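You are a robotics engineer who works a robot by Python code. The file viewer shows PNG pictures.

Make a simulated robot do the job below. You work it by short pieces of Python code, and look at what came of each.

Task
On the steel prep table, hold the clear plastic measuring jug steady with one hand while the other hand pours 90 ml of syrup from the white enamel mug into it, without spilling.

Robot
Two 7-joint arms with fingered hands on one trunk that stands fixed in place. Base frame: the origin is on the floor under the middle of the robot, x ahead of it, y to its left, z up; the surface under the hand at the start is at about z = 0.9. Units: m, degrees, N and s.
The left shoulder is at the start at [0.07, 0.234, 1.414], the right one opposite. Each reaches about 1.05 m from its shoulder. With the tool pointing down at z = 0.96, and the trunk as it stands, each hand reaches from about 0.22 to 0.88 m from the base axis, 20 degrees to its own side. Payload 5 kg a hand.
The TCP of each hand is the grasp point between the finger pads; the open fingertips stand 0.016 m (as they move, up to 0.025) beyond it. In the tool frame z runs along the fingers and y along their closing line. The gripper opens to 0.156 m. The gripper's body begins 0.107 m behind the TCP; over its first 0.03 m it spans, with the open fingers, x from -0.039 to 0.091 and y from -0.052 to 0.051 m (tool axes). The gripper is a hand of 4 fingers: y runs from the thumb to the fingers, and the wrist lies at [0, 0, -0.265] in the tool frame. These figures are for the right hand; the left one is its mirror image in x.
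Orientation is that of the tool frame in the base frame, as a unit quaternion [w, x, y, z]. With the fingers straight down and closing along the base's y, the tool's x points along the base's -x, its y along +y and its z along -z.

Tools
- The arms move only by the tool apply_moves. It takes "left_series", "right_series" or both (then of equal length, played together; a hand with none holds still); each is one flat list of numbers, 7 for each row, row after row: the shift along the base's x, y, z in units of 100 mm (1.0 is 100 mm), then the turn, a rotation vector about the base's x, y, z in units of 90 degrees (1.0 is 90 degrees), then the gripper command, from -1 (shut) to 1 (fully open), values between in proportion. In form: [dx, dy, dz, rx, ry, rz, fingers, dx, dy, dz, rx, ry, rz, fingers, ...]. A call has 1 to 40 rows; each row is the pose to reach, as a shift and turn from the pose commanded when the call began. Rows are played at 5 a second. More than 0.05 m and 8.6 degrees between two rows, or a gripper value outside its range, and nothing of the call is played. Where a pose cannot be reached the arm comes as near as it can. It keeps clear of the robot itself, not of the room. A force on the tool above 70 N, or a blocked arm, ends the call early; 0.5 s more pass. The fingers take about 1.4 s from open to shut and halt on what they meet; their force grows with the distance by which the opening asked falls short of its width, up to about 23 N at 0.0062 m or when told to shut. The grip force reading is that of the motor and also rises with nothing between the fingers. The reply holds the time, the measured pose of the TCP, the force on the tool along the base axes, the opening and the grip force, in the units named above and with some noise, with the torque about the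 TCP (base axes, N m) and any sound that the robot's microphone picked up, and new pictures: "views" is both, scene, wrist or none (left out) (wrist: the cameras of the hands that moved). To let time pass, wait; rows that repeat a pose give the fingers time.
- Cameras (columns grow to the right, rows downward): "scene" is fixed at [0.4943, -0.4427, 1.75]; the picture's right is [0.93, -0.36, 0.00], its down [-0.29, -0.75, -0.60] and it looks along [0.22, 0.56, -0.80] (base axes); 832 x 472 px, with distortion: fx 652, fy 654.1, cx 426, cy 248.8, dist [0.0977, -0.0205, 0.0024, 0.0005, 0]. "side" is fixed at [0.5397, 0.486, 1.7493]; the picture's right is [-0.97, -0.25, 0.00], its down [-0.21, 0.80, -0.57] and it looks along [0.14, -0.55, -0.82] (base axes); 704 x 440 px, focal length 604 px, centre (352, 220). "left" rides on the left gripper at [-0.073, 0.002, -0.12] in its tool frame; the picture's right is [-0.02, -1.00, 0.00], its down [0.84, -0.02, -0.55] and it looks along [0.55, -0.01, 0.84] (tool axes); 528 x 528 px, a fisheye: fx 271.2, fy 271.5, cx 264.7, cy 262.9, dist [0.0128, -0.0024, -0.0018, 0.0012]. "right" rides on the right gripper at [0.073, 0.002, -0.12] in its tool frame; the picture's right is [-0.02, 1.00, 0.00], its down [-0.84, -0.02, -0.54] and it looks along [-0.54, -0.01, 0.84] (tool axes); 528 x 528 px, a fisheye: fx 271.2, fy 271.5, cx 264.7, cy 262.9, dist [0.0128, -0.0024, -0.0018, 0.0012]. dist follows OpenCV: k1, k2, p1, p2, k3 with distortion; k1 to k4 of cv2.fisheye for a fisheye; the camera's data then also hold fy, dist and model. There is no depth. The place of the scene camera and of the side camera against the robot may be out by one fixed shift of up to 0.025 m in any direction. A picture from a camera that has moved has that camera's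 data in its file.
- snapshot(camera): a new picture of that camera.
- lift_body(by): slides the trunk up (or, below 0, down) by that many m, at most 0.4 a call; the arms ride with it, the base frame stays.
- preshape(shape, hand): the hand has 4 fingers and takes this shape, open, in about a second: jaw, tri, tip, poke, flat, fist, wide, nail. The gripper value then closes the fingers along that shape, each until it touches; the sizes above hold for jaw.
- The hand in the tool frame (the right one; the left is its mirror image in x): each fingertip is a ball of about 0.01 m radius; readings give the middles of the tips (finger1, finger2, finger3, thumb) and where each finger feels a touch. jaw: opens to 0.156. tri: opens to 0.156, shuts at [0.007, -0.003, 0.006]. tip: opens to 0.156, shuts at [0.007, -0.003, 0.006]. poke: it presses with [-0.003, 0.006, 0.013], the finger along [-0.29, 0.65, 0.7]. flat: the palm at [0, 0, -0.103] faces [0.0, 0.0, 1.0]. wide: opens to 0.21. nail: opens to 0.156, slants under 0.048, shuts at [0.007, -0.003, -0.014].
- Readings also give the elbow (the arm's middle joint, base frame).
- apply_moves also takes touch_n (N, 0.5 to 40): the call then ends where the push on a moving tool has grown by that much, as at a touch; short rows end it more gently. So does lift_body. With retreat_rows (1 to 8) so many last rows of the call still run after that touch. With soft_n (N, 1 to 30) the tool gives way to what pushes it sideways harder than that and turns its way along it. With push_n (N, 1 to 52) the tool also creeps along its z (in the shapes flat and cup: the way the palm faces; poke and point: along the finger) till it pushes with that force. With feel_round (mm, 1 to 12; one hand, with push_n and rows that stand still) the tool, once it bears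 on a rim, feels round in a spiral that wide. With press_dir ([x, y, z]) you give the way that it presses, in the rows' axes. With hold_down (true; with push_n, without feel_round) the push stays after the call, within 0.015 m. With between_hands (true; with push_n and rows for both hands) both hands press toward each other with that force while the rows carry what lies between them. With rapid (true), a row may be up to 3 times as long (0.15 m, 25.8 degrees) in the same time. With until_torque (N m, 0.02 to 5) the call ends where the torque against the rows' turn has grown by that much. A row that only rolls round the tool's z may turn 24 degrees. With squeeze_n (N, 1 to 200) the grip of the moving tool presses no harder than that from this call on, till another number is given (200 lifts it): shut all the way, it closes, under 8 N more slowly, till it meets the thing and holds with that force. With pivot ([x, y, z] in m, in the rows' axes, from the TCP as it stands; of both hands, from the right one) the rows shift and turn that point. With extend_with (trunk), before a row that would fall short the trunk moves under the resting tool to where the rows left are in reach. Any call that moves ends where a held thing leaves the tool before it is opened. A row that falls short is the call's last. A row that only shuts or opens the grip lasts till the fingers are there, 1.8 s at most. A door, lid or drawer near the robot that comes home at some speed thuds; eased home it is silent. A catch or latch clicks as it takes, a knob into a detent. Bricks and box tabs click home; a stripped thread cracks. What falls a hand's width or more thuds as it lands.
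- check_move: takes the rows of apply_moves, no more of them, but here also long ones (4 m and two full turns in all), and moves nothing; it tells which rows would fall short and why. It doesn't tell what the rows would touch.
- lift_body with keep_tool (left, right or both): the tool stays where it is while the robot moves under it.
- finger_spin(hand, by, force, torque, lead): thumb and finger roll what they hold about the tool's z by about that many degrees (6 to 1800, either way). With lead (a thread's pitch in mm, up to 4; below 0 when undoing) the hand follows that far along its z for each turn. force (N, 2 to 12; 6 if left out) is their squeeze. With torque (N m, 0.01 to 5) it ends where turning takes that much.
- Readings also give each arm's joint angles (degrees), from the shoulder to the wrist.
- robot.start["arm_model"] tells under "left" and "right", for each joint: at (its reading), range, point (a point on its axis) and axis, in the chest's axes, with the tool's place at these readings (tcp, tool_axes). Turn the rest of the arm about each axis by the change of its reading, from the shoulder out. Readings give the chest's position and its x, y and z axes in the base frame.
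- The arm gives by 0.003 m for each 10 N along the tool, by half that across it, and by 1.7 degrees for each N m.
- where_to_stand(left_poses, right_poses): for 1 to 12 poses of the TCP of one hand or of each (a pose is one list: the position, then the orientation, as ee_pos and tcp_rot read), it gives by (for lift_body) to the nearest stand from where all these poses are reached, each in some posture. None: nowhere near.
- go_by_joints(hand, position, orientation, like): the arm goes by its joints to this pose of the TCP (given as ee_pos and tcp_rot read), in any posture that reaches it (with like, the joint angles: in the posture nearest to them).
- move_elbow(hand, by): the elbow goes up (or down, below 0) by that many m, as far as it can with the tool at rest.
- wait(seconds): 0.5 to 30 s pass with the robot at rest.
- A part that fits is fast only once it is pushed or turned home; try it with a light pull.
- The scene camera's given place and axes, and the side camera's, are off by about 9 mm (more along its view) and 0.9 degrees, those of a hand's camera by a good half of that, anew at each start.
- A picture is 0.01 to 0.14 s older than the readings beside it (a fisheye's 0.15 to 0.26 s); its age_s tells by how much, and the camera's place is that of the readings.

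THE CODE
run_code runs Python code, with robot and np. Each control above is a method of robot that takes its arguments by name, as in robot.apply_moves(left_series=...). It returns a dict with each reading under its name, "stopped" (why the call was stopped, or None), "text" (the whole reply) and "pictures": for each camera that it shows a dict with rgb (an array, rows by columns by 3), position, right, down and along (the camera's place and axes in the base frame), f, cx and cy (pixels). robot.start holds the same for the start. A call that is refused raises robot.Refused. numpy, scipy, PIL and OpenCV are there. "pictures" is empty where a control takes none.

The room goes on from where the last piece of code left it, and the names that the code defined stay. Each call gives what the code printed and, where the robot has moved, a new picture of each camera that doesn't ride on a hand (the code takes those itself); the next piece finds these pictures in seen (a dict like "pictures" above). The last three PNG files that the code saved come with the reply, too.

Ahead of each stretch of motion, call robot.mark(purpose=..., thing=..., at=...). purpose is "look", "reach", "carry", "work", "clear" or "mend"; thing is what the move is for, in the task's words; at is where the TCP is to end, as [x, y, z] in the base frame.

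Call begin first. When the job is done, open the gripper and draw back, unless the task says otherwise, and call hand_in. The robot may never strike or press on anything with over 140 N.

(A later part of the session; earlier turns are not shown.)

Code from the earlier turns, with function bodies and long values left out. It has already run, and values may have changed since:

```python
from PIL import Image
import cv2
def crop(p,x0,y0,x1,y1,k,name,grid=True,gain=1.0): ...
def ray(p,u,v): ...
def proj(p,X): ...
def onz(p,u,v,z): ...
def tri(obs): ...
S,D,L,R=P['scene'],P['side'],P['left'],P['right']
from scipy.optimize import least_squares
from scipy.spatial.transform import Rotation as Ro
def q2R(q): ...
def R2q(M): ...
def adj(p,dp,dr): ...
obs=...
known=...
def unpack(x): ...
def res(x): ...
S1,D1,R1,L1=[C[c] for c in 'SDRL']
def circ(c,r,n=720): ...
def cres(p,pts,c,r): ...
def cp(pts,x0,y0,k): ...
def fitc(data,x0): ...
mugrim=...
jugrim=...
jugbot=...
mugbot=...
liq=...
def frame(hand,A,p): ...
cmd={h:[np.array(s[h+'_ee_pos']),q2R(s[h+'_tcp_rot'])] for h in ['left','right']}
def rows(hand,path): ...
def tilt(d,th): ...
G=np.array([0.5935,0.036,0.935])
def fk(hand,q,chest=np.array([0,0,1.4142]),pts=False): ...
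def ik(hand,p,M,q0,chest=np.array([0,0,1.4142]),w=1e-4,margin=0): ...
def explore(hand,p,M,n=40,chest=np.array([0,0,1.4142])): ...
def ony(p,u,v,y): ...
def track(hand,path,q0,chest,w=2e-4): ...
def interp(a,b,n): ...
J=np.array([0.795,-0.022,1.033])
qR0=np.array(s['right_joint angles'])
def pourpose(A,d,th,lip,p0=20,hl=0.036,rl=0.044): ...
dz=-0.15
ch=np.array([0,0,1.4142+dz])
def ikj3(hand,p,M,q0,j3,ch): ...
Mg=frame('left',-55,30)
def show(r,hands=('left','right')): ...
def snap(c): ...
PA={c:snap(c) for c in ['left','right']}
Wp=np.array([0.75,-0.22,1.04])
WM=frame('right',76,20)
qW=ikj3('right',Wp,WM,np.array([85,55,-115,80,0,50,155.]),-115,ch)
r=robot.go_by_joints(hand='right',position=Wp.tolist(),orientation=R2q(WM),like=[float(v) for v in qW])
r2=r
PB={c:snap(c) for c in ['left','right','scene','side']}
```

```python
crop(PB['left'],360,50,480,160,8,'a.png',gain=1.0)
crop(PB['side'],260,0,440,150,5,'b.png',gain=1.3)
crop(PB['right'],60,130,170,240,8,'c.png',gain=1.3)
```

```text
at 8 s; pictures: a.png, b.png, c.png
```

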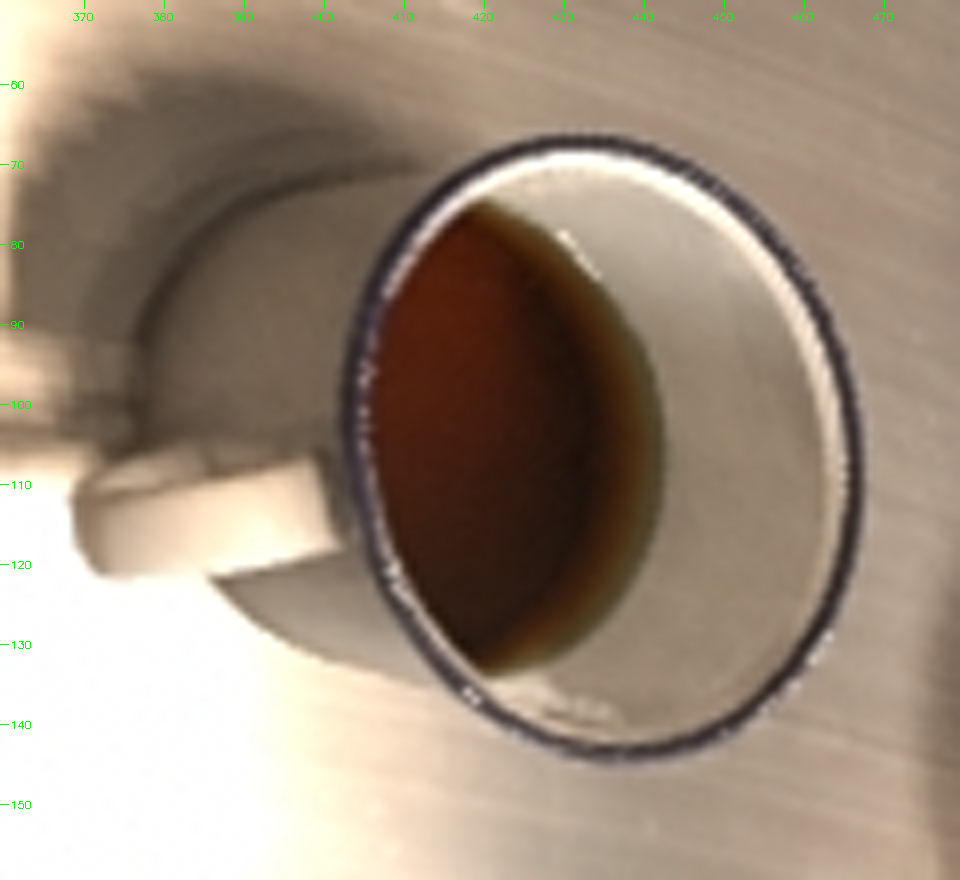

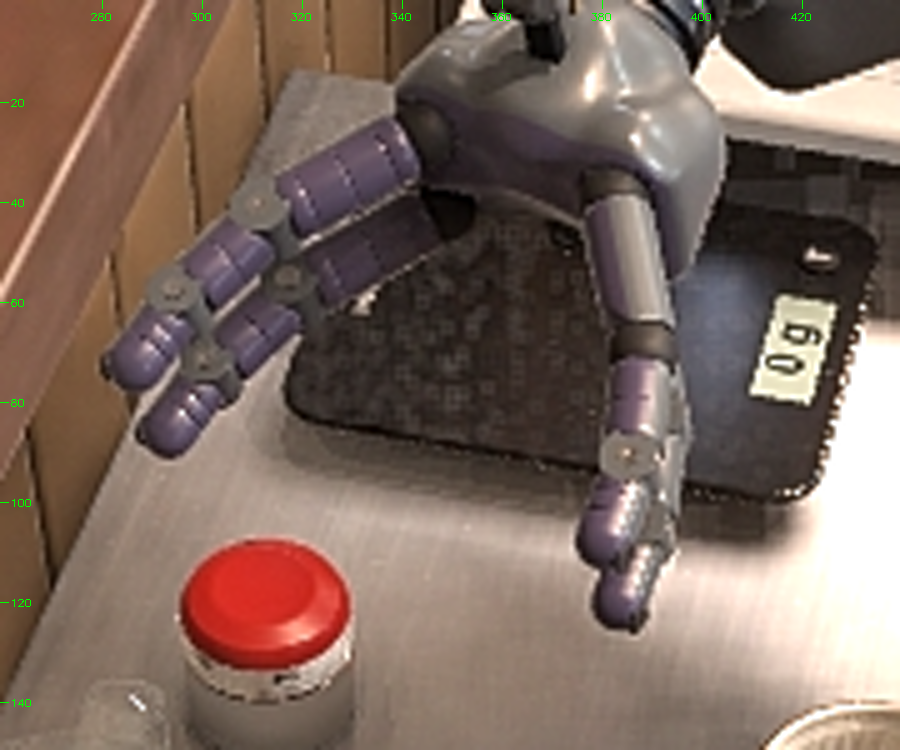

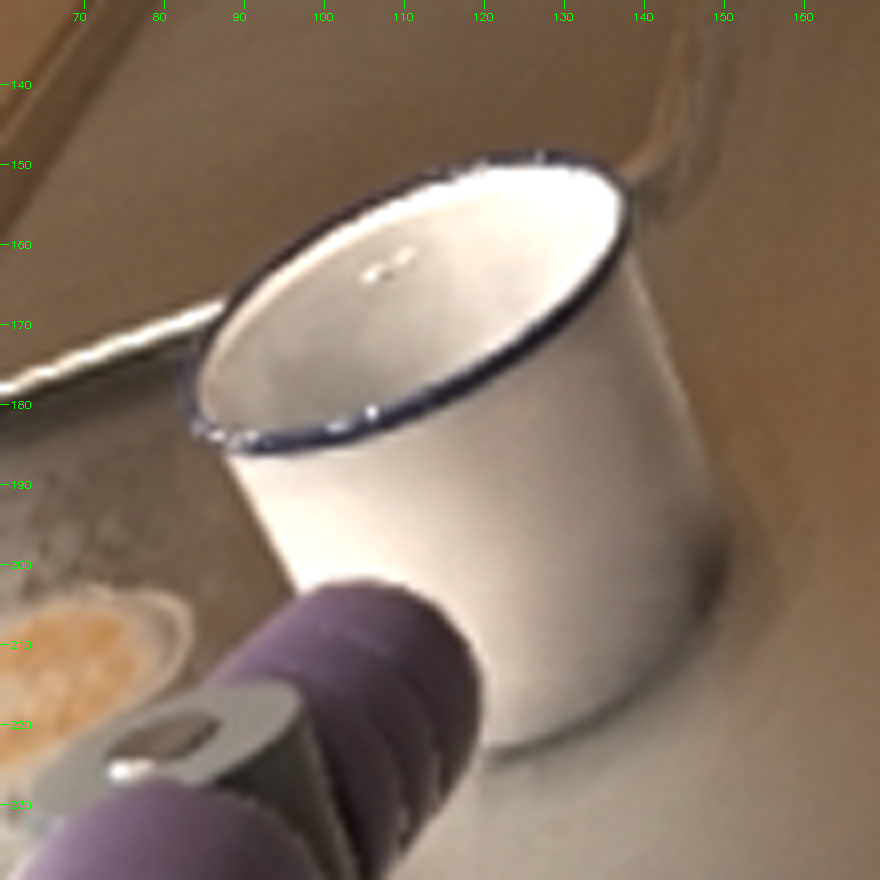

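```python
def corr(p,c,x):
    i='SDRL'.index(c); B=np.c_[p['right'],p['down'],p['along']]
    return adj(p,B@x[3+6*i:6+6*i]+(x[:3] if c in 'SD' else 0),B@x[6+6*i:9+6*i])
pics={'S':(S,'S'),'D':(D,'D'),'R':(R,'R'),'L':(L,'L'),'RA':(PA['right'],'R'),'RB':(PB['right'],'R'),'LB':(PB['left'],'L')}
def conv(lst):
    m={id(S1):'S',id(D1):'D',id(R1):'R',id(L1):'L'}; return {m[id(p)]:pts for p,pts in lst}
circs={'mugrim':conv(mugrim),'jugrim':conv(jugrim),'jugbot':conv(jugbot),'mugbot':conv(mugbot),'liq':conv(liq)}
circs['mugrim']['LB']=cp([(352,410),(385,270),(470,175),(580,142),(720,188),(820,320),(854,470),(820,640),(730,728),(625,753),(490,715),(390,590)],360,50,8)
circs['mugrim']['RB']=cp([(192,390),(260,275),(400,190),(530,158),(625,205),(580,305),(440,395),(290,444)],60,130,8)
circs['liq']['LB']=cp([(490,200),(580,255),(645,350),(665,450),(640,565),(580,640),(500,677)],360,50,8)
circs['mugbot']['LB']=cp([(138,380),(160,290),(230,215),(320,178),(230,600),(300,650)],360,50,8)
circs['mugbot']['RB']=cp([(722,600),(680,660),(600,715),(510,750)],60,130,8)
circs['jugrim']['RB']=cp([(127,255),(170,305),(265,330),(430,340),(600,322),(720,290),(775,235),(720,160),(595,128)],180,70,6)
circs['jugrim']['RA']=cp([(405,676),(525,615),(650,591),(707,788),(597,828),(480,848),(390,830)],280,290,8)
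circs['jugbot']['RB']=cp([(275,865),(330,915),(400,936),(470,942),(560,928)],180,70,6)
circs['jugbot']['RA']=cp([(300,300),(380,215),(490,178),(570,188),(620,225)],280,290,8)
cinit={'mugrim':[0.5936,0.0358,0.9705,0.0432],'jugrim':[0.7955,-0.022,1.0334,0.0588],'jugbot':[0.794,-0.0224,0.89,0.0506],'mugbot':[0.5934,0.036,0.8925,0.0404],'liq':[0.593,0.0357,0.9262,0.0376]}
pobs={k:dict(v) for k,v in obs.items() if k!='mug'}
pobs['cap'].update({'RA':(245.8,349.7),'RB':(323,312)})
pobs['ram'].update({'RA':(255,254),'D':(435.5,160.5)})
pobs['oil'].update({'RA':(222,163)})
pobs['hbot']={'S':(556,357),'R':(293.7,298.5),'RA':(299.2,342.5),'RB':(287.5,230)}
def tips(r,h):
    return np.array(r[h+'_ee_pos'])+np.array(r[h+'_fingertips'])@q2R(r[h+'_tcp_rot']).T
print(tips(r2,'right'),tips(r2,'left'))
tr,tl=tips(r2,'right'),tips(r2,'left')
kn=[(c,X_,uv) for c,X_,uv in known]+[('D',tr[0],(287,71.5)),('D',tr[1],(294,85)),('D',tr[3],(380.5,107)),('D',tr[2],(384,120.5)),('S',tl[2],(242.5,210)),('S',tl[3],(278,200.5))]
def cres2(p,pts,c,r):
    out=[]
    cc=proj(p,circ(c,r,360))
    for uv in pts:
        i=np.argmin(((cc-uv)**2).sum(1)); t=cc[(i+1)%360]-cc[i-1]; t/=np.linalg.norm(t); d=np.array(uv)-cc[i]
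        out.append(d[0]*t[1]-d[1]*t[0])
    return out
def BA():
    global pn,cn
    pn=list(pobs); cn=list(circs)
    P0=[tri([(pics[k][0],*uv) for k,uv in pobs[n].items()])[0] for n in pn]
    def f(x,verbose=False):
        r=list(x[:3]/0.013)
        for i,c in enumerate('SDRL'):
            sp,sr=(0.006,0.009) if c in 'SD' else (0.003,0.005)
            r+=list(x[3+6*i:6+6*i]/sp)+list(x[6+6*i:9+6*i]/sr)
        Cc={k:corr(p,c,x) for k,(p,c) in pics.items()}
        Xp=x[27:27+3*len(pn)].reshape(-1,3); Xc=x[27+3*len(pn):].reshape(-1,4)
        for n,Xn in zip(pn,Xp):
            for k,uv in pobs[n].items():
                e=proj(Cc[k],Xn)[0]-uv; r+=list(e/1.0)
                if verbose and np.abs(e).max()>1.3: print(n,k,np.round(e,1))
        for n,Xn in zip(cn,Xc):
            for k,pts in circs[n].items():
                e=np.array(cres2(Cc[k],pts,Xn[:3],Xn[3])); r+=list(e/(0.6 if n=='mugrim' else 1.0))
                if verbose and np.abs(e).max()>1.3: print(n,k,np.round(e,1))
        for k,Xn,uv in kn:
            e=proj(Cc[k],Xn)[0]-uv; r+=list(e/1.5)
            if verbose: print('known',k,np.round(e,1))
        return np.array(r)
    o=least_squares(f,np.r_[np.zeros(27),np.ravel(P0),np.ravel([cinit[n] for n in cn])],loss='soft_l1',x_scale=0.003,diff_step=None)
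    f(o.x,True); x=o.x
    print(np.round(x[:27],4))
    for n,Xn in zip(pn,x[27:27+3*len(pn)].reshape(-1,3)): print(n,np.round(Xn,4))
    for n,Xn in zip(cn,x[27+3*len(pn):].reshape(-1,4)): print(n,np.round(Xn,4)); cinit[n]=Xn
    return x[:27]
XC=BA()
Cc={k:corr(p,c,XC) for k,(p,c) in pics.items()}
```

```text
[[ 0.83704552 -0.22803462  1.05859684]
 [ 0.83333777 -0.24291984  1.01692979]
 [ 0.6646893  -0.20050108  1.01647822]
 [ 0.66818198 -0.18732269  1.05812376]] [[0.5087 0.3082 1.118 ]
 [0.4648 0.3089 1.1185]
 [0.4651 0.1324 1.1184]
 [0.51   0.1322 1.1181]]
sp1 R [0.9 1.4]
sp2 S [ 1.5 -1.2]
sp2 D [1.6 0.5]
cap RA [0.5 1.3]
cap RB [-0.3  2.1]
hbot RB [-0.9  1.4]
jugrim R [ 0.1 -0.5 -1.  -0.3  1.1  1.3  0.9]
known D [ 0.2 -0.3]
known D [-0.6 -0. ]
known D [ 0.5 -0.2]
known D [ 0.2 -0.5]
known D [ 0.4 -0.2]
known D [-0.3 -0.7]
known S [ 1.1 -0.9]
known S [ 1.5 -1. ]
[-0.0045  0.0078 -0.0032 -0.0062  0.0028 -0.0004 -0.0051  0.0034 -0.0012 -0.0063  0.0005 -0.001  -0.0017  0.0024 -0.0003  0.0041  0.0026 -0.0058 -0.006
  0.0041  0.0018  0.0012 -0.0075 -0.0084  0.0004  0.0019  0.0064]
sp1 [0.7286 0.0981 0.9107]
sp2 [0.8663 0.1004 0.8976]
cap [ 0.7988 -0.2296  0.9541]
ram [ 0.5688 -0.201   0.9396]
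oil [ 0.4174 -0.2404  0.9429]
hbot [ 0.805  -0.1138  0.9312]
mugrim [0.596  0.0377 0.9795 0.0429]
jugrim [ 0.7956 -0.0204  1.0445  0.0589]
jugbot [ 0.7946 -0.021   0.9012  0.05  ]
mugbot [0.5964 0.0381 0.9026 0.0405]
liq [0.5956 0.0374 0.9364 0.0374]
at 8 s; pictures: none, as the robot has not moved
```

```python
def tri2(obs):
    A=np.zeros((2,2));b=np.zeros(2)
    for p,u,v in obs:
        o,d=ray(p,u,v); d=d[:2]/np.linalg.norm(d[:2]); M=np.eye(2)-np.outer(d,d);A+=M;b+=M@o[:2]
    X=np.linalg.solve(A,b); zs=[]
    for p,u,v in obs:
        o,d=ray(p,u,v); t=(X-o[:2])@d[:2]/(d[:2]@d[:2]); zs.append(round(o[2]+t*d[2],4))
    return np.round(X,4),zs
print(tri2([(Cc['RA'],300.3,358),(Cc['RB'],290.5,200)]))
print(tri2([(Cc['RA'],301.3,372),(Cc['RB'],292.5,170)]))
print('edges',tri2([(Cc['RA'],300.3,358),(Cc['RB'],280,200)]),tri2([(Cc['RA'],300.3,358),(Cc['RB'],301,200)]))
print('thick',tri2([(Cc['RA'],297.5,358),(Cc['RB'],290.5,200)]),tri2([(Cc['RA'],303,358),(Cc['RB'],290.5,200)]))
print('top',tri2([(Cc['RA'],313,381.5),(Cc['RB'],280,140)]))
for uv in [(163,60),(174,88.5)]:
    X_=ony(Cc['S'],*uv,0.2206); print('box tool',q2R(r2['left_tcp_rot']).T@(X_-r2['left_ee_pos']))
# labels and ticks on the jug
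def oncone(p,u,v,c=(0.795,-0.0207),z0=0.901,r0=0.0503,z1=1.0445,r1=0.0592,far=False):
    o,d=ray(p,u,v); ts=np.arange(0.02,1.2,0.00005); Pn=o+ts[:,None]*d
    f=np.hypot(Pn[:,0]-c[0],Pn[:,1]-c[1])-(r0+(r1-r0)*(Pn[:,2]-z0)/(z1-z0))
    i=np.where(f<0)[0]; i=(i[-1] if far else i[0]) if len(i) else np.argmin(f)
    return np.round(Pn[i],4),round(np.degrees(np.arctan2(Pn[i,1]-c[1],Pn[i,0]-c[0])))
for uv in [(340,323.5),(343,333.7),(346,344),(346.5,355),(348,317),(348,322.3),(351,327.3),(352,332.5),(355,337.5),(355,343),(358.5,347.6),(360,352.7)]: print(uv,oncone(Cc['RA'],*uv))
print('mug handle',tri([(Cc['S'],346,275),(Cc['D'],399,308),(Cc['R'],394,224),(Cc['LB'],371,115)]))
```

```text
(array([ 0.8065, -0.116 ]), [np.float64(0.9708), np.float64(0.9784)])
(array([ 0.8063, -0.1173]), [np.float64(1.0069), np.float64(1.0151)])
edges (array([ 0.7951, -0.1176]), [np.float64(0.9792), np.float64(0.9821)]) (array([ 0.8185, -0.1143]), [np.float64(0.962), np.float64(0.9745)])
thick (array([ 0.8042, -0.1222]), [np.float64(0.9722), np.float64(0.9839)]) (array([ 0.8088, -0.11  ]), [np.float64(0.9695), np.float64(0.973)])
top (array([ 0.8003, -0.0975]), [np.float64(1.035), np.float64(1.0365)])
box tool [ 0.05201992 -0.         -0.15966044]
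box tool [ 0.0524713  -0.         -0.12114425]
(340, 323.5) (array([ 0.744 , -0.0328,  0.9344]), -167)
(343, 333.7) (array([ 0.7422, -0.0333,  0.9647]), -167)
(346, 344) (array([ 0.7405, -0.0337,  0.9931]), -167)
(346.5, 355) (array([ 0.7402, -0.0386,  1.0198]), -162)
(348, 317) (array([ 0.7448, -0.0107,  0.9161]), 169)
(348, 322.3) (array([ 0.743 , -0.0152,  0.9334]), 174)
(351, 327.3) (array([ 0.7424, -0.0125,  0.9487]), 171)
(352, 332.5) (array([ 0.7412, -0.0144,  0.9642]), 173)
(355, 337.5) (array([ 0.7407, -0.0117,  0.9784]), 171)
(355, 343) (array([ 0.7392, -0.0157,  0.9935]), 175)
(358.5, 347.6) (array([ 0.7389, -0.0117,  1.0058]), 171)
(360, 352.7) (array([ 0.738 , -0.0123,  1.019 ]), 172)
mug handle (array([0.57276618, 0.10287834, 0.95857171]), [0.0018, 0.0021, 0.0049, 0.0038])
at 8 s; pictures: none, as the robot has not moved
```

```python
from scipy.interpolate import CubicSpline
def ease(t): return t*t*(3-2*t)
def bez(Ps,t):
    Ps=[np.array(p,float) for p in Ps]
    while len(Ps)>1: Ps=[a*(1-t)+b*t for a,b in zip(Ps[:-1],Ps[1:])]
    return Ps[0]
def slerp(A,B,t): return Ro.from_rotvec(t*Ro.from_matrix(B@A.T).as_rotvec()).as_matrix()@A
def steps(hand,path):
    Ps=[cmd[hand]]+[[p,M] for p,M,g in path]
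    return round(max(np.linalg.norm(np.array(a[0])-b[0]) for a,b in zip(Ps[:-1],Ps[1:])),4),round(max(np.degrees(Ro.from_matrix(a[1]@b[1].T).magnitude()) for a,b in zip(Ps[:-1],Ps[1:])),2)
def go(left=None,right=None,**kw):
    a={}
    if left: a['left_series']=rows('left',left)
    if right: a['right_series']=rows('right',right)
    r=robot.apply_moves(**a,**kw)
    for h,pa in (('left',left),('right',right)):
        if pa:
            if r['stopped']: cmd[h]=[np.array(r[h+'_ee_pos']),q2R(r[h+'_tcp_rot'])]
            else: cmd[h]=[np.array(pa[-1][0],float),pa[-1][1].copy()]
    return r
H=np.array([0.806,-0.122,0.975]); HM=frame('right',84,22)
G=np.array([0.596,0.038,0.945]); Mg=frame('left',-60,30)
Hp=H-0.05*HM[:,2]; Gp=G-0.06*Mg[:,2]+[0,0,0.04]
n=16; ts=[ease(t) for t in np.linspace(0,1,n+1)[1:]]
pl=[(bez([cmd['left'][0],[0.52,0.15,1.09],Gp],t),slerp(cmd['left'][1],Mg,t),0.7) for t in ts]
pr=[(bez([cmd['right'][0],[0.79,-0.21,1.02],Hp],t),slerp(cmd['right'][1],HM,t),-0.3) for t in ts]
print(steps('left',pl),steps('right',pr))
c=robot.check_move(left_series=rows('left',pl+[(G,Mg,0.7)]),right_series=rows('right',pr+[(H,HM,-0.3)])); print(c['text'])
if c['text'].startswith('every row'):
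    robot.mark(purpose='reach',thing='clear plastic measuring jug (right hand) and white enamel mug (left hand)',at=H.tolist())
    r=go(pl,pr); show(r); r3=r
    PC={c:snap(c) for c in ['left','right','scene','side']}
    crop(PC['left'],0,0,528,528,2,'a.png',gain=1.2);crop(PC['right'],0,0,528,528,2,'b.png',gain=1.3)
```

```text
(np.float64(0.0184), np.float64(7.72)) (np.float64(0.0081), np.float64(0.77))
every row is in reach
left fingertips at the last pose, as now bent (base frame): [[0.68, 0.069, 0.961], [0.669, 0.088, 0.923], [0.517, 0.0, 0.923], [0.528, -0.019, 0.961]]
right fingertips at the last pose, as now bent (base frame): [[0.894, -0.117, 0.993], [0.892, -0.134, 0.952], [0.719, -0.116, 0.952], [0.721, -0.099, 0.993]]
t 12.0 stopped None chest [0.001, 0.0008, 1.2704]
left [0.57, 0.0842, 1.0152] [0.432, 0.432, 0.751, -0.248] F [-0.1, 1.1, 0.3] T [0.0, 0.01, -0.05] gap 0.1341 gf 0.1 q [45.0, 78.4, -65.6, 119.3, -65.1, 24.3, -139.3] el [0.1502, 0.5717, 1.2115]
right [0.7998, -0.1679, 0.9935] [-0.375, 0.616, 0.554, 0.416] F [-0.2, 0.2, 0.6] T [0.02, 0.01, 0.0] gap 0.0552 gf 0.1 q [80.3, 37.4, -113.7, 42.9, 0.6, 72.9, 158.9] el [0.3599, -0.425, 1.2063]
at 12 s; pictures: scene, side, a.png, b.png
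```

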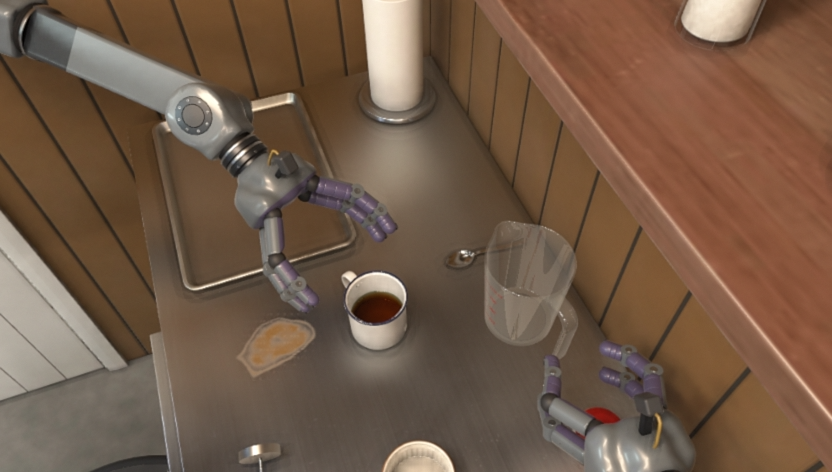

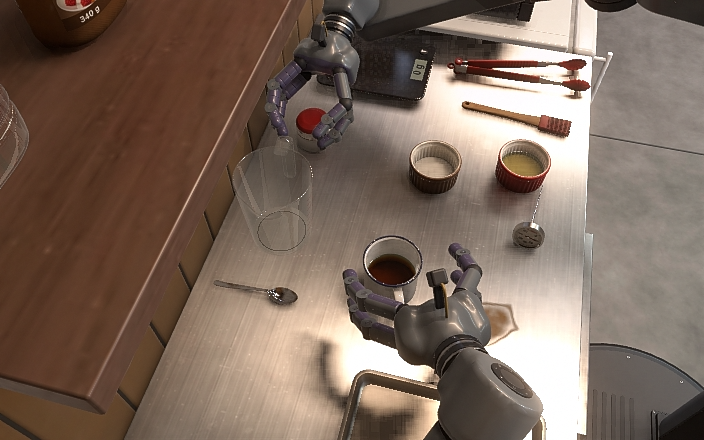

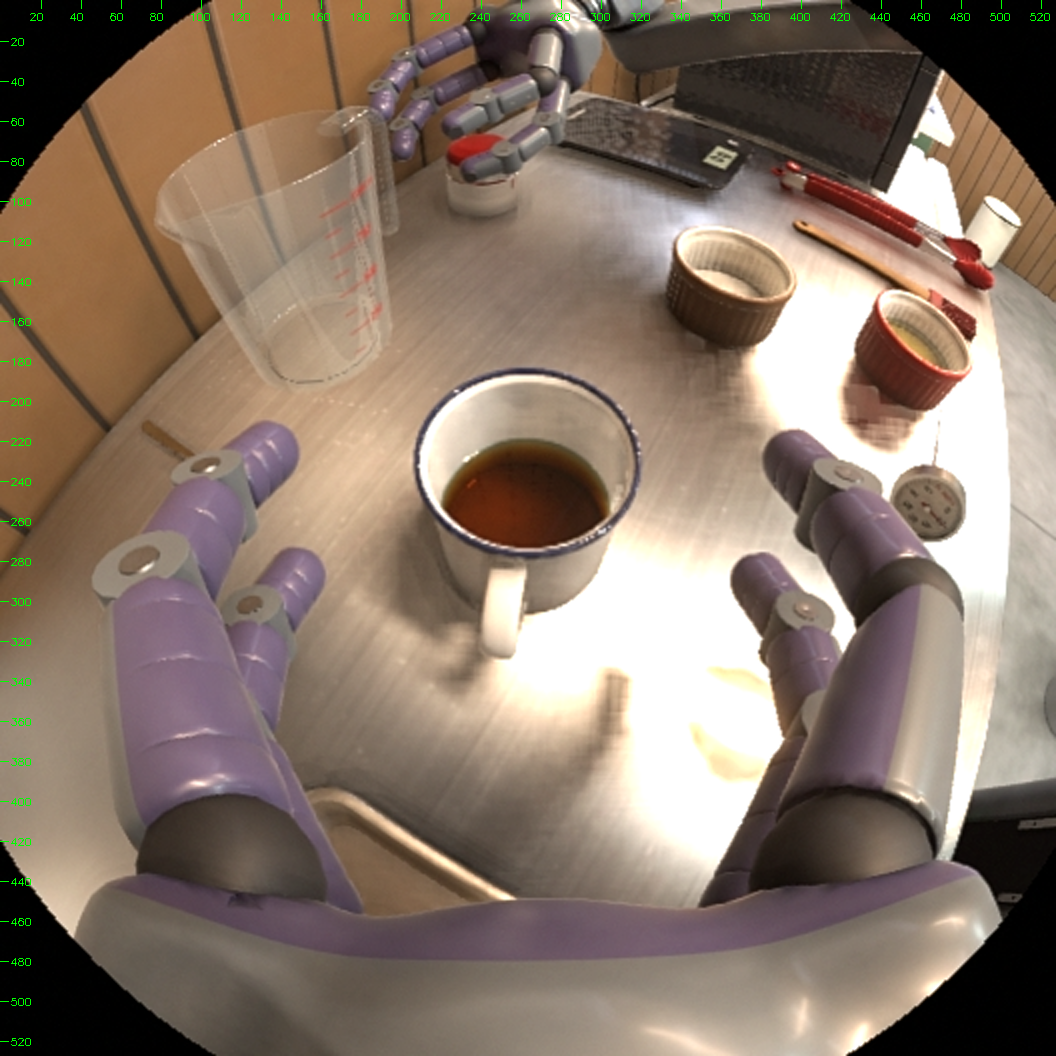

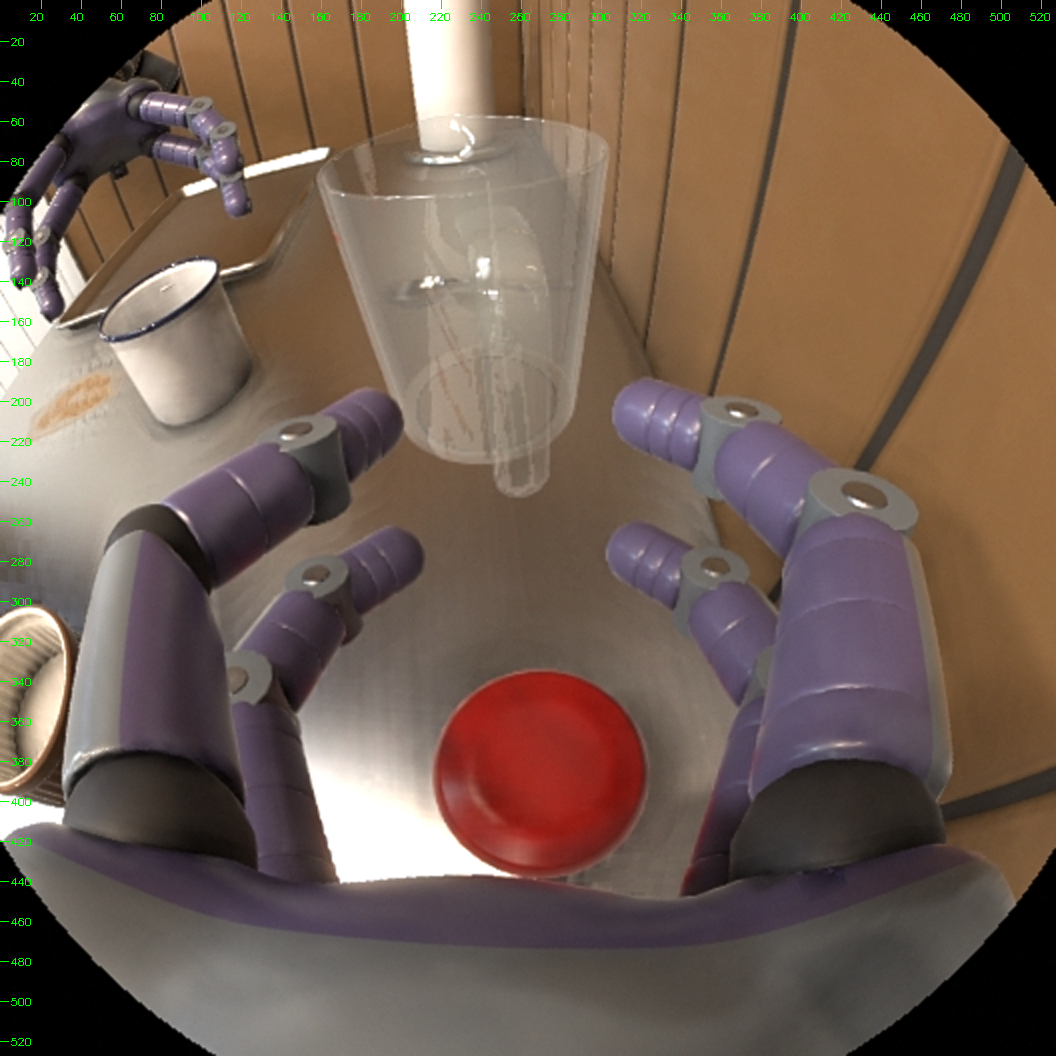

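```python
pics.update({'LC':(PC['left'],'L'),'RC':(PC['right'],'R')})
Cc={k:corr(p,c,XC) for k,(p,c) in pics.items()}
ha=np.arctan2(-0.1165+0.0207,0.8065-0.795); hd=np.array([np.cos(ha),np.sin(ha),0]); hn=np.array([-hd[1],hd[0],0]); J0=np.array([0.795,-0.0207,0])
print(np.degrees(ha))
for uv in cp([(160,440),(169,600),(175,670),(180,705),(200,728),(240,737),(330,732)],280,290,8):
    o,d=ray(Cc['RA'],*uv); X_=o+d*((J0-o)@hn)/(d@hn); print(np.round([(X_-J0)@hd,X_[2]],4))
def overlay(p,curves,x0,y0,x1,y1,k,name,gain=1.2):
    im=crop(p,x0,y0,x1,y1,k,None,gain=gain)
    for Xs in curves:
        for u,v in proj(p,Xs): cv2.circle(im,(int(round((u-x0+0.5)*k-0.5)),int(round((v-y0+0.5)*k-0.5))),1,(0,255,255),-1)
    Image.fromarray(im).save(name)
cur=[circ(cinit[n][:3],cinit[n][3],48) for n in cinit]
overlay(Cc['LC'],cur,190,170,340,340,6,'a.png',1.0)
overlay(Cc['LC'],cur,70,30,230,200,6,'b.png',1.1)
overlay(Cc['RC'],cur+[np.array([[0.8065,-0.1165,z] for z in np.arange(0.93,1.03,0.01)])],150,50,330,260,5,'c.png',1.4)
print(r3['right_fingertips'],r3['left_fingertips'])
```

```text
-83.15486825110727
[0.0941 0.9339]
[0.0968 0.9879]
[0.0973 1.0099]
[0.0971 1.0206]
[0.0928 1.0281]
[0.0833 1.0321]
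[0.0613 1.0341]
[[0.0216, 0.0366, 0.007], [-0.0217, 0.0365, 0.0058], [-0.0218, -0.037, 0.0061], [0.0218, -0.0368, 0.0059]] [[-0.0225, 0.076, 0.0065], [0.0224, 0.0767, 0.0063], [0.0217, -0.0754, 0.007], [-0.0221, -0.0762, 0.007]]
at 12 s; pictures: a.png, b.png, c.png
```

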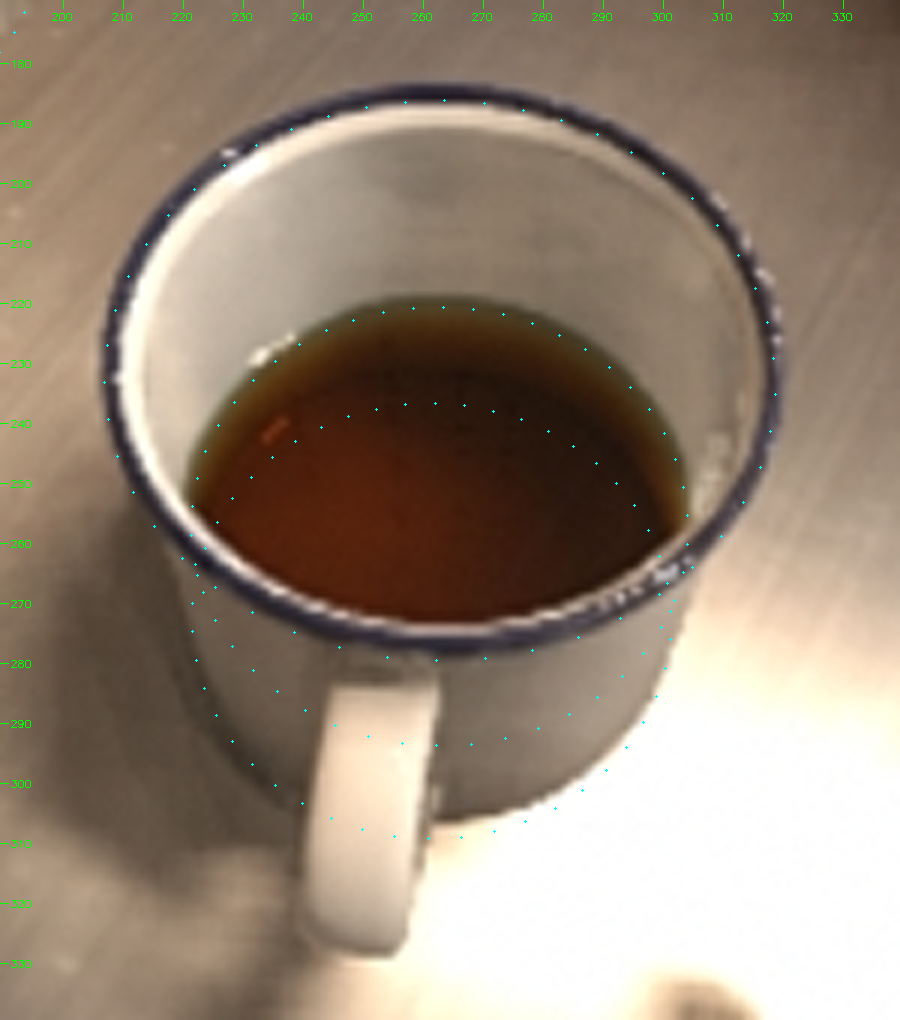

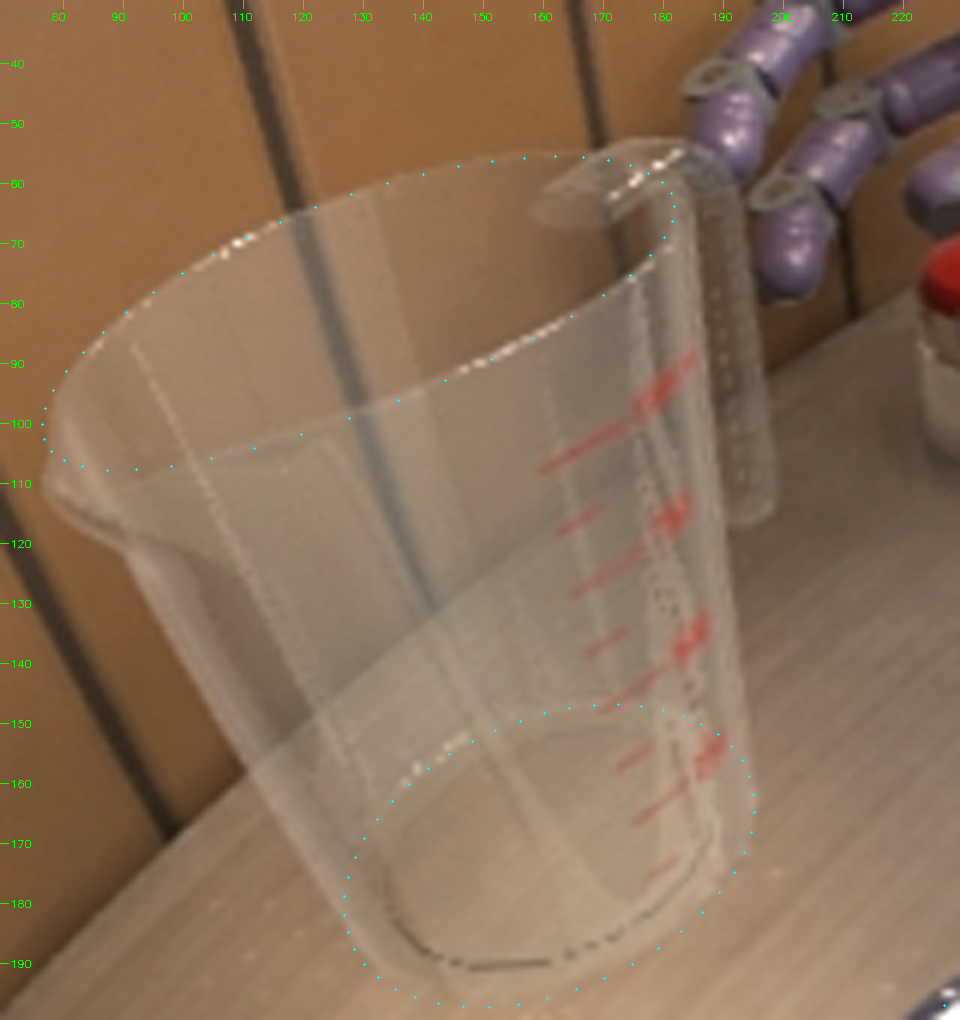

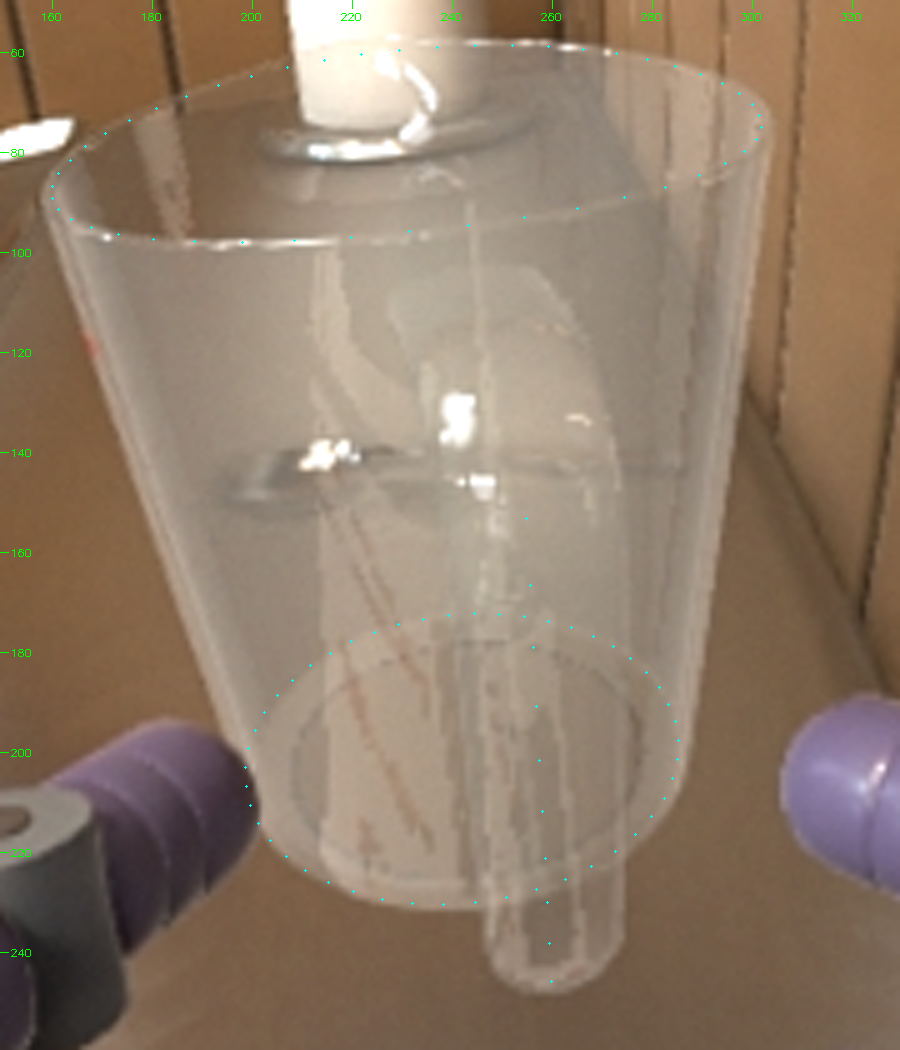

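```python
from scipy.ndimage import map_coordinates, gaussian_filter
def edge_pts(p,c,r,angs,mode,half=5,M=None):
    # refine points of a circle along the picture normal; mode 'dark' = darkest ridge, 'step' = strongest bright(out)->dark(in) step
    g=p['rgb'].astype(float); g=g[...,0]*0.5+g[...,1]*0.5 if mode=='dark' else g[...,2]
    out=[]; M=np.eye(3) if M is None else M
    cc=proj(p,np.array(c))[0]
    for a in np.radians(angs):
        X_=np.array(c)+r*(M@[np.cos(a),np.sin(a),0]); T=M@[-np.sin(a),np.cos(a),0]
        u,u2=proj(p,np.array([X_,X_+1e-3*T])); t=(u2-u)/np.linalg.norm(u2-u); nn=np.array([t[1],-t[0]])
        if nn@(u-cc)<0: nn=-nn
        ss=np.arange(-half,half+.01,0.1); pr=0
        for k in (-1,0,1):
            q=u+ss[:,None]*nn+k*t; pr=pr+map_coordinates(g,[q[:,1],q[:,0]],order=3,prefilter=False)
        i=np.argmin(pr) if mode=='dark' else np.argmax(np.gradient(pr))
        if 3<i<len(ss)-4: out.append(tuple(u+ss[i]*nn))
    return out
circs['mugrim']['LC']=edge_pts(Cc['LC'],cinit['mugrim'][:3],cinit['mugrim'][3],range(0,360,20),'dark',4)
circs['liq']['LC']=edge_pts(Cc['LC'],cinit['liq'][:3],cinit['liq'][3],range(-140,21,16),'step',4)
circs['mugbot']['LC']=cp([(445,822),(520,803),(600,760),(655,690),(250,765),(290,795)],190,170,6)
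circs['mugrim']['RC']=edge_pts(Cc['RC'],cinit['mugrim'][:3],cinit['mugrim'][3],range(0,360,45),'dark',3)
circs['jugrim']['LC']=cp([(90,352),(160,288),(235,245),(400,180),(540,152),(640,272),(550,327),(470,366),(380,403)],70,30,6)
circs['jugrim']['RC']=cp([(47,190),(105,237),(230,245),(330,243),(560,211),(720,172),(770,120),(720,76),(610,50),(530,43),(150,114)],150,50,5)
circs['jugbot']['RC']=cp([(275,840),(320,878),(380,900),(450,908),(640,845),(680,790)],150,50,5)
pobs['hbot']['RC']=(260,244); pobs['hbot']['LC']=(195.5,113.5)
print(len(circs['mugrim']['LC']),len(circs['liq']['LC']))
XC=BA()
Cc={k:corr(p,c,XC) for k,(p,c) in pics.items()}
print(tri2([(Cc['RA'],300.3,358),(Cc['RB'],290.5,200),(Cc['RC'],260.5,200)]))
prof=[]
for uv in cp([(160,440),(169,600),(175,670),(180,705),(200,728),(240,737),(330,732)],280,290,8):
    o,d=ray(Cc['RA'],*uv); X_=o+d*((J0-o)@hn)/(d@hn); print(np.round([(X_-J0)@hd,X_[2]],4)); prof.append(X_)
prof=np.array(prof); both=[prof,prof+0.011*hn,prof-0.011*hn]
overlay(Cc['LC'],both,140,30,220,130,9,'a.png',1.3)
overlay(Cc['RC'],both,200,80,300,260,5,'b.png',1.5)
overlay(Cc['S'],both,530,280,600,370,9,'c.png',1.4)
```

```text
18 11
sp2 S [ 1.4 -1.4]
sp2 D [1.5 0.5]
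cap RB [0.1 2.7]
hbot RB [0.1 1.6]
mugrim LC [ 0.   0.2  0.3  0.   0.1 -0.1  0.1  0.1 -1.4  0.2  0.1  0.4  0.1  0.1  0.1  0.  -0.2  0.2]
mugrim RC [-0.4 -0.6 -0.1 -0.1  0.2  0.3 -1.3 -0.8]
jugrim S [ 1.6  1.1 -0.4  0.2  0.4  0.6 -0.6 -0.3  0.2  0.1]
jugrim R [ 0.2 -0.5 -1.2 -0.5  1.2  1.5  1.1]
jugbot RB [-1.6 -1.1  0.   0.5  0.9]
liq S [1.4 0.  0.2 0.1 0.6]
liq LC [-0.3 -0.3 -0.3 -0.2 -0.2 -0.3 -0.2  0.1  0.3 -0.4 -1.4]
known D [ 0.3 -0.2]
known D [-0.6 -0. ]
known D [0.6 0.3]
known D [ 0.4 -0. ]
known D [ 0.5 -0. ]
known D [-0.2 -0.6]
known S [ 0.8 -0.5]
known S [ 1.3 -0.6]
[-0.0063  0.0073 -0.0027 -0.0079  0.0034 -0.0003 -0.0032  0.0077 -0.0004 -0.007   0.0002 -0.0014 -0.0021  0.0005  0.0028  0.0037  0.0006 -0.0065 -0.0105
  0.0044  0.0031  0.0005 -0.0065 -0.0107 -0.0001  0.0018  0.0038]
sp1 [0.7298 0.0985 0.9107]
sp2 [0.8677 0.1002 0.8986]
cap [ 0.7986 -0.2299  0.9551]
ram [ 0.5694 -0.2013  0.9392]
oil [ 0.4174 -0.2405  0.9427]
hbot [ 0.8054 -0.1152  0.9332]
mugrim [0.5967 0.0379 0.9798 0.043 ]
jugrim [ 0.7959 -0.0207  1.0455  0.0591]
jugbot [ 0.796  -0.0212  0.9017  0.0503]
mugbot [0.5974 0.0384 0.904  0.041 ]
liq [0.5964 0.0374 0.9366 0.0379]
(array([ 0.8074, -0.116 ]), [np.float64(0.9715), np.float64(0.9792), np.float64(0.9826)])
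[0.0945 0.9353]
[0.0973 0.9892]
[0.0978 1.0112]
[0.0976 1.0219]
[0.0933 1.0293]
[0.0838 1.0334]
[0.0618 1.0353]
at 12 s; pictures: a.png, b.png, c.png
```

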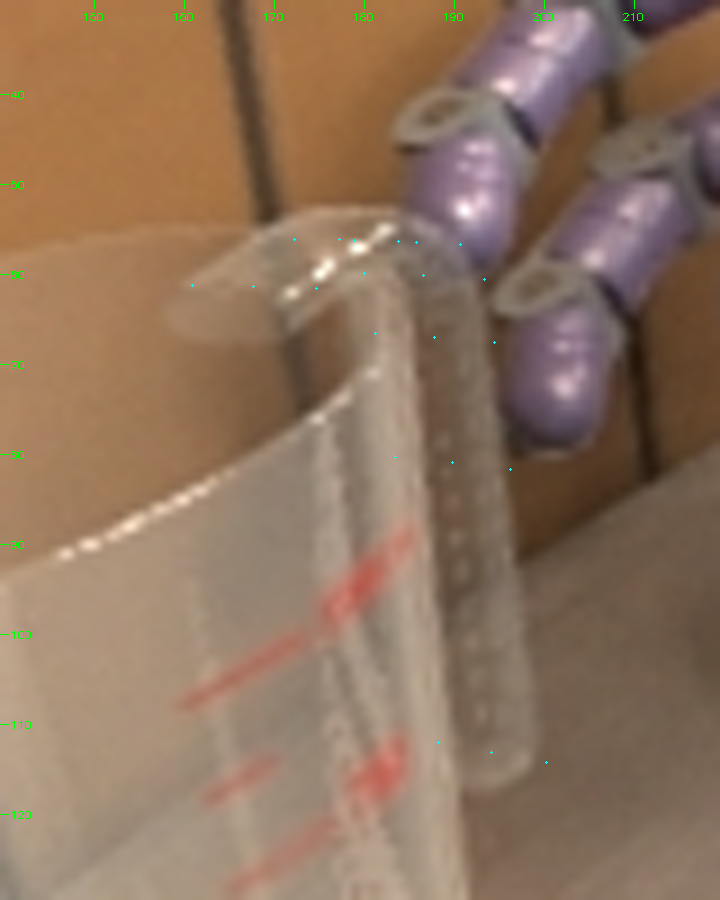

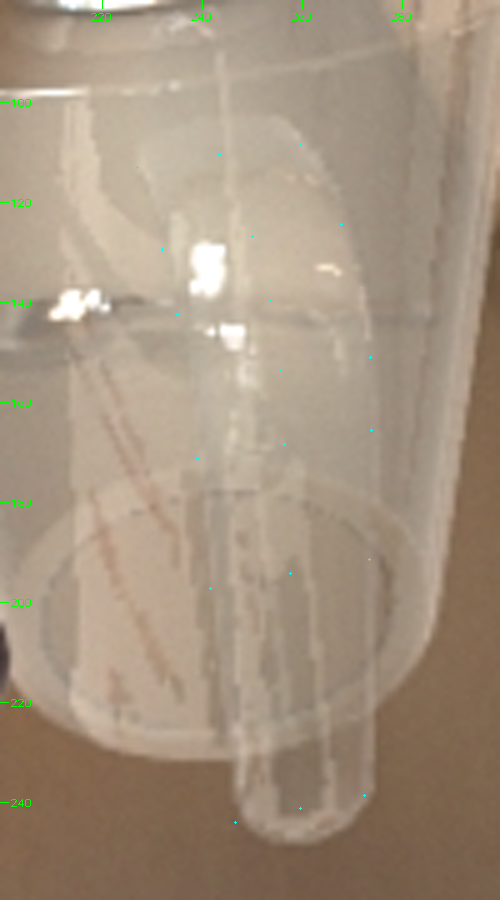

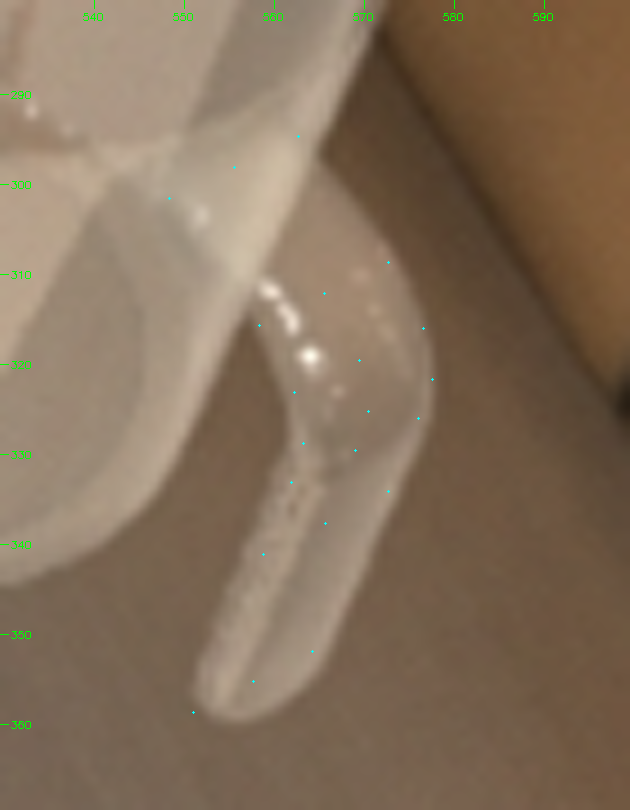

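```python
H=np.array([0.8063,-0.1165,1.013]); HM=frame('right',87,16)
G=np.array([0.5948,0.0415,0.944])
n=9; ts=[ease(t) for t in np.linspace(0,1,n+1)[1:]]
pl=[(bez([cmd['left'][0],G-0.035*Mg[:,2]+[0,0,0.005],G],t),Mg,0.7-0.3*t**2) for t in ts]
pr=[(bez([cmd['right'][0],H-[0.002,0.03,0],H],t),slerp(cmd['right'][1],HM,t),-0.3-0.2*t**2) for t in ts]
pl+=[(G,Mg,0.4)]*3; pr+=[(H,HM,-0.62),(H,HM,-0.76),(H,HM,-1)]
print(steps('left',pl),steps('right',pr))
c=robot.check_move(left_series=rows('left',pl),right_series=rows('right',pr)); print(c['text'])
if c['text'].startswith('every row'):
    robot.mark(purpose='reach',thing='clear plastic measuring jug (right hand) and white enamel mug (left hand)',at=H.tolist())
    r=go(pl,pr,squeeze_n=12); show(r); r4=r; print(r['text'])
    PD={c:snap(c) for c in ['left','right','scene','side']}
    crop(PD['left'],0,0,528,528,2,'a.png',gain=1.1);crop(PD['right'],0,0,528,528,2,'b.png',gain=1.3)
```

```text
(np.float64(0.0144), np.float64(0.0)) (np.float64(0.0092), np.float64(1.11))
every row is in reach
left fingertips at the last pose, as now bent (base frame): [[0.669, 0.065, 0.959], [0.658, 0.084, 0.921], [0.527, 0.008, 0.921], [0.538, -0.011, 0.959]]
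right fingertips at the last pose, as now bent (base frame): [[0.843, -0.106, 1.032], [0.843, -0.119, 0.99], [0.769, -0.115, 0.99], [0.77, -0.103, 1.032]]
t 15.5 stopped None chest [-0.0003, 0.0008, 1.2708]
left [0.5947, 0.0427, 0.9431] [0.433, 0.432, 0.751, -0.249] F [-0.9, 0.9, -0.3] T [-0.01, -0.01, 0.01] gap 0.1087 gf 0.1 q [44.7, 66.7, -71.3, 110.4, -72.2, 20.4, -138.6] el [0.1944, 0.5457, 1.1597]
right [0.8073, -0.1169, 1.0119] [-0.413, 0.578, 0.551, 0.437] F [-0.5, 0.5, 0.0] T [-0.01, 0.01, -0.01] gap 0.0221 gf 12.5 q [78.0, 31.2, -111.0, 37.9, 4.3, 76.1, 157.7] el [0.3777, -0.3903, 1.1922]
time_s: 15.5
left_ee_pos: [0.5947, 0.0427, 0.9431]
left_tcp_rot: [0.433, 0.432, 0.751, -0.249]
left_ft_force: [-0.9, 0.9, -0.3]
left_mean force: [0.05, 0.03, -0.11]
left_wrist_torque: [-0.01, -0.01, 0.01]
left_finger_gap: 0.1087
left_gripper_force: 0.1
left_shape: jaw
left_fingertips: [[-0.0225, 0.0631, 0.007], [0.022, 0.0641, 0.007], [0.0218, -0.0639, 0.0073], [-0.0216, -0.0642, 0.0064]]
left_joint angles: [44.7, 66.7, -71.3, 110.4, -72.2, 20.4, -138.6]
left_elbow: [0.1944, 0.5457, 1.1597]
right_ee_pos: [0.8073, -0.1169, 1.0119]
right_tcp_rot: [-0.413, 0.578, 0.551, 0.437]
right_ft_force: [-0.5, 0.5, 0.0]
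right_mean force: [-0.07, -0.07, 0.17]
right_wrist_torque: [-0.01, 0.01, -0.01]
right_finger_gap: 0.0221
right_gripper_force: 12.5
right_shape: jaw
right_fingertips: [[0.0222, 0.0178, 0.0056], [-0.0225, 0.0208, 0.0065], [-0.0217, -0.018, 0.0054], [0.0211, -0.0205, 0.0053]]
right_touch: [[0.0215, 0.0107, 0.0051], [-0.0221, 0.0123, 0.0061], [-0.022, -0.0091, 0.007], [0.0221, -0.0117, 0.0072]]
right_joint angles: [78.0, 31.2, -111.0, 37.9, 4.3, 76.1, 157.7]
right_elbow: [0.3777, -0.3903, 1.1922]
left joints allow a turn about the tool's z of: [30.0, -360.0]
right joints allow a turn about the tool's z of: [20.0, -340.0]
trunk travel left (down, up): [-0.656, 0.284]
chest position: [-0.0003, 0.0008, 1.2708]
chest axes: [[1.0, 0.0, -0.0002], [0.0, 1.0, 0.0], [0.0002, 0.0, 1.0]]
at 16 s; pictures: scene, side, a.png, b.png
```

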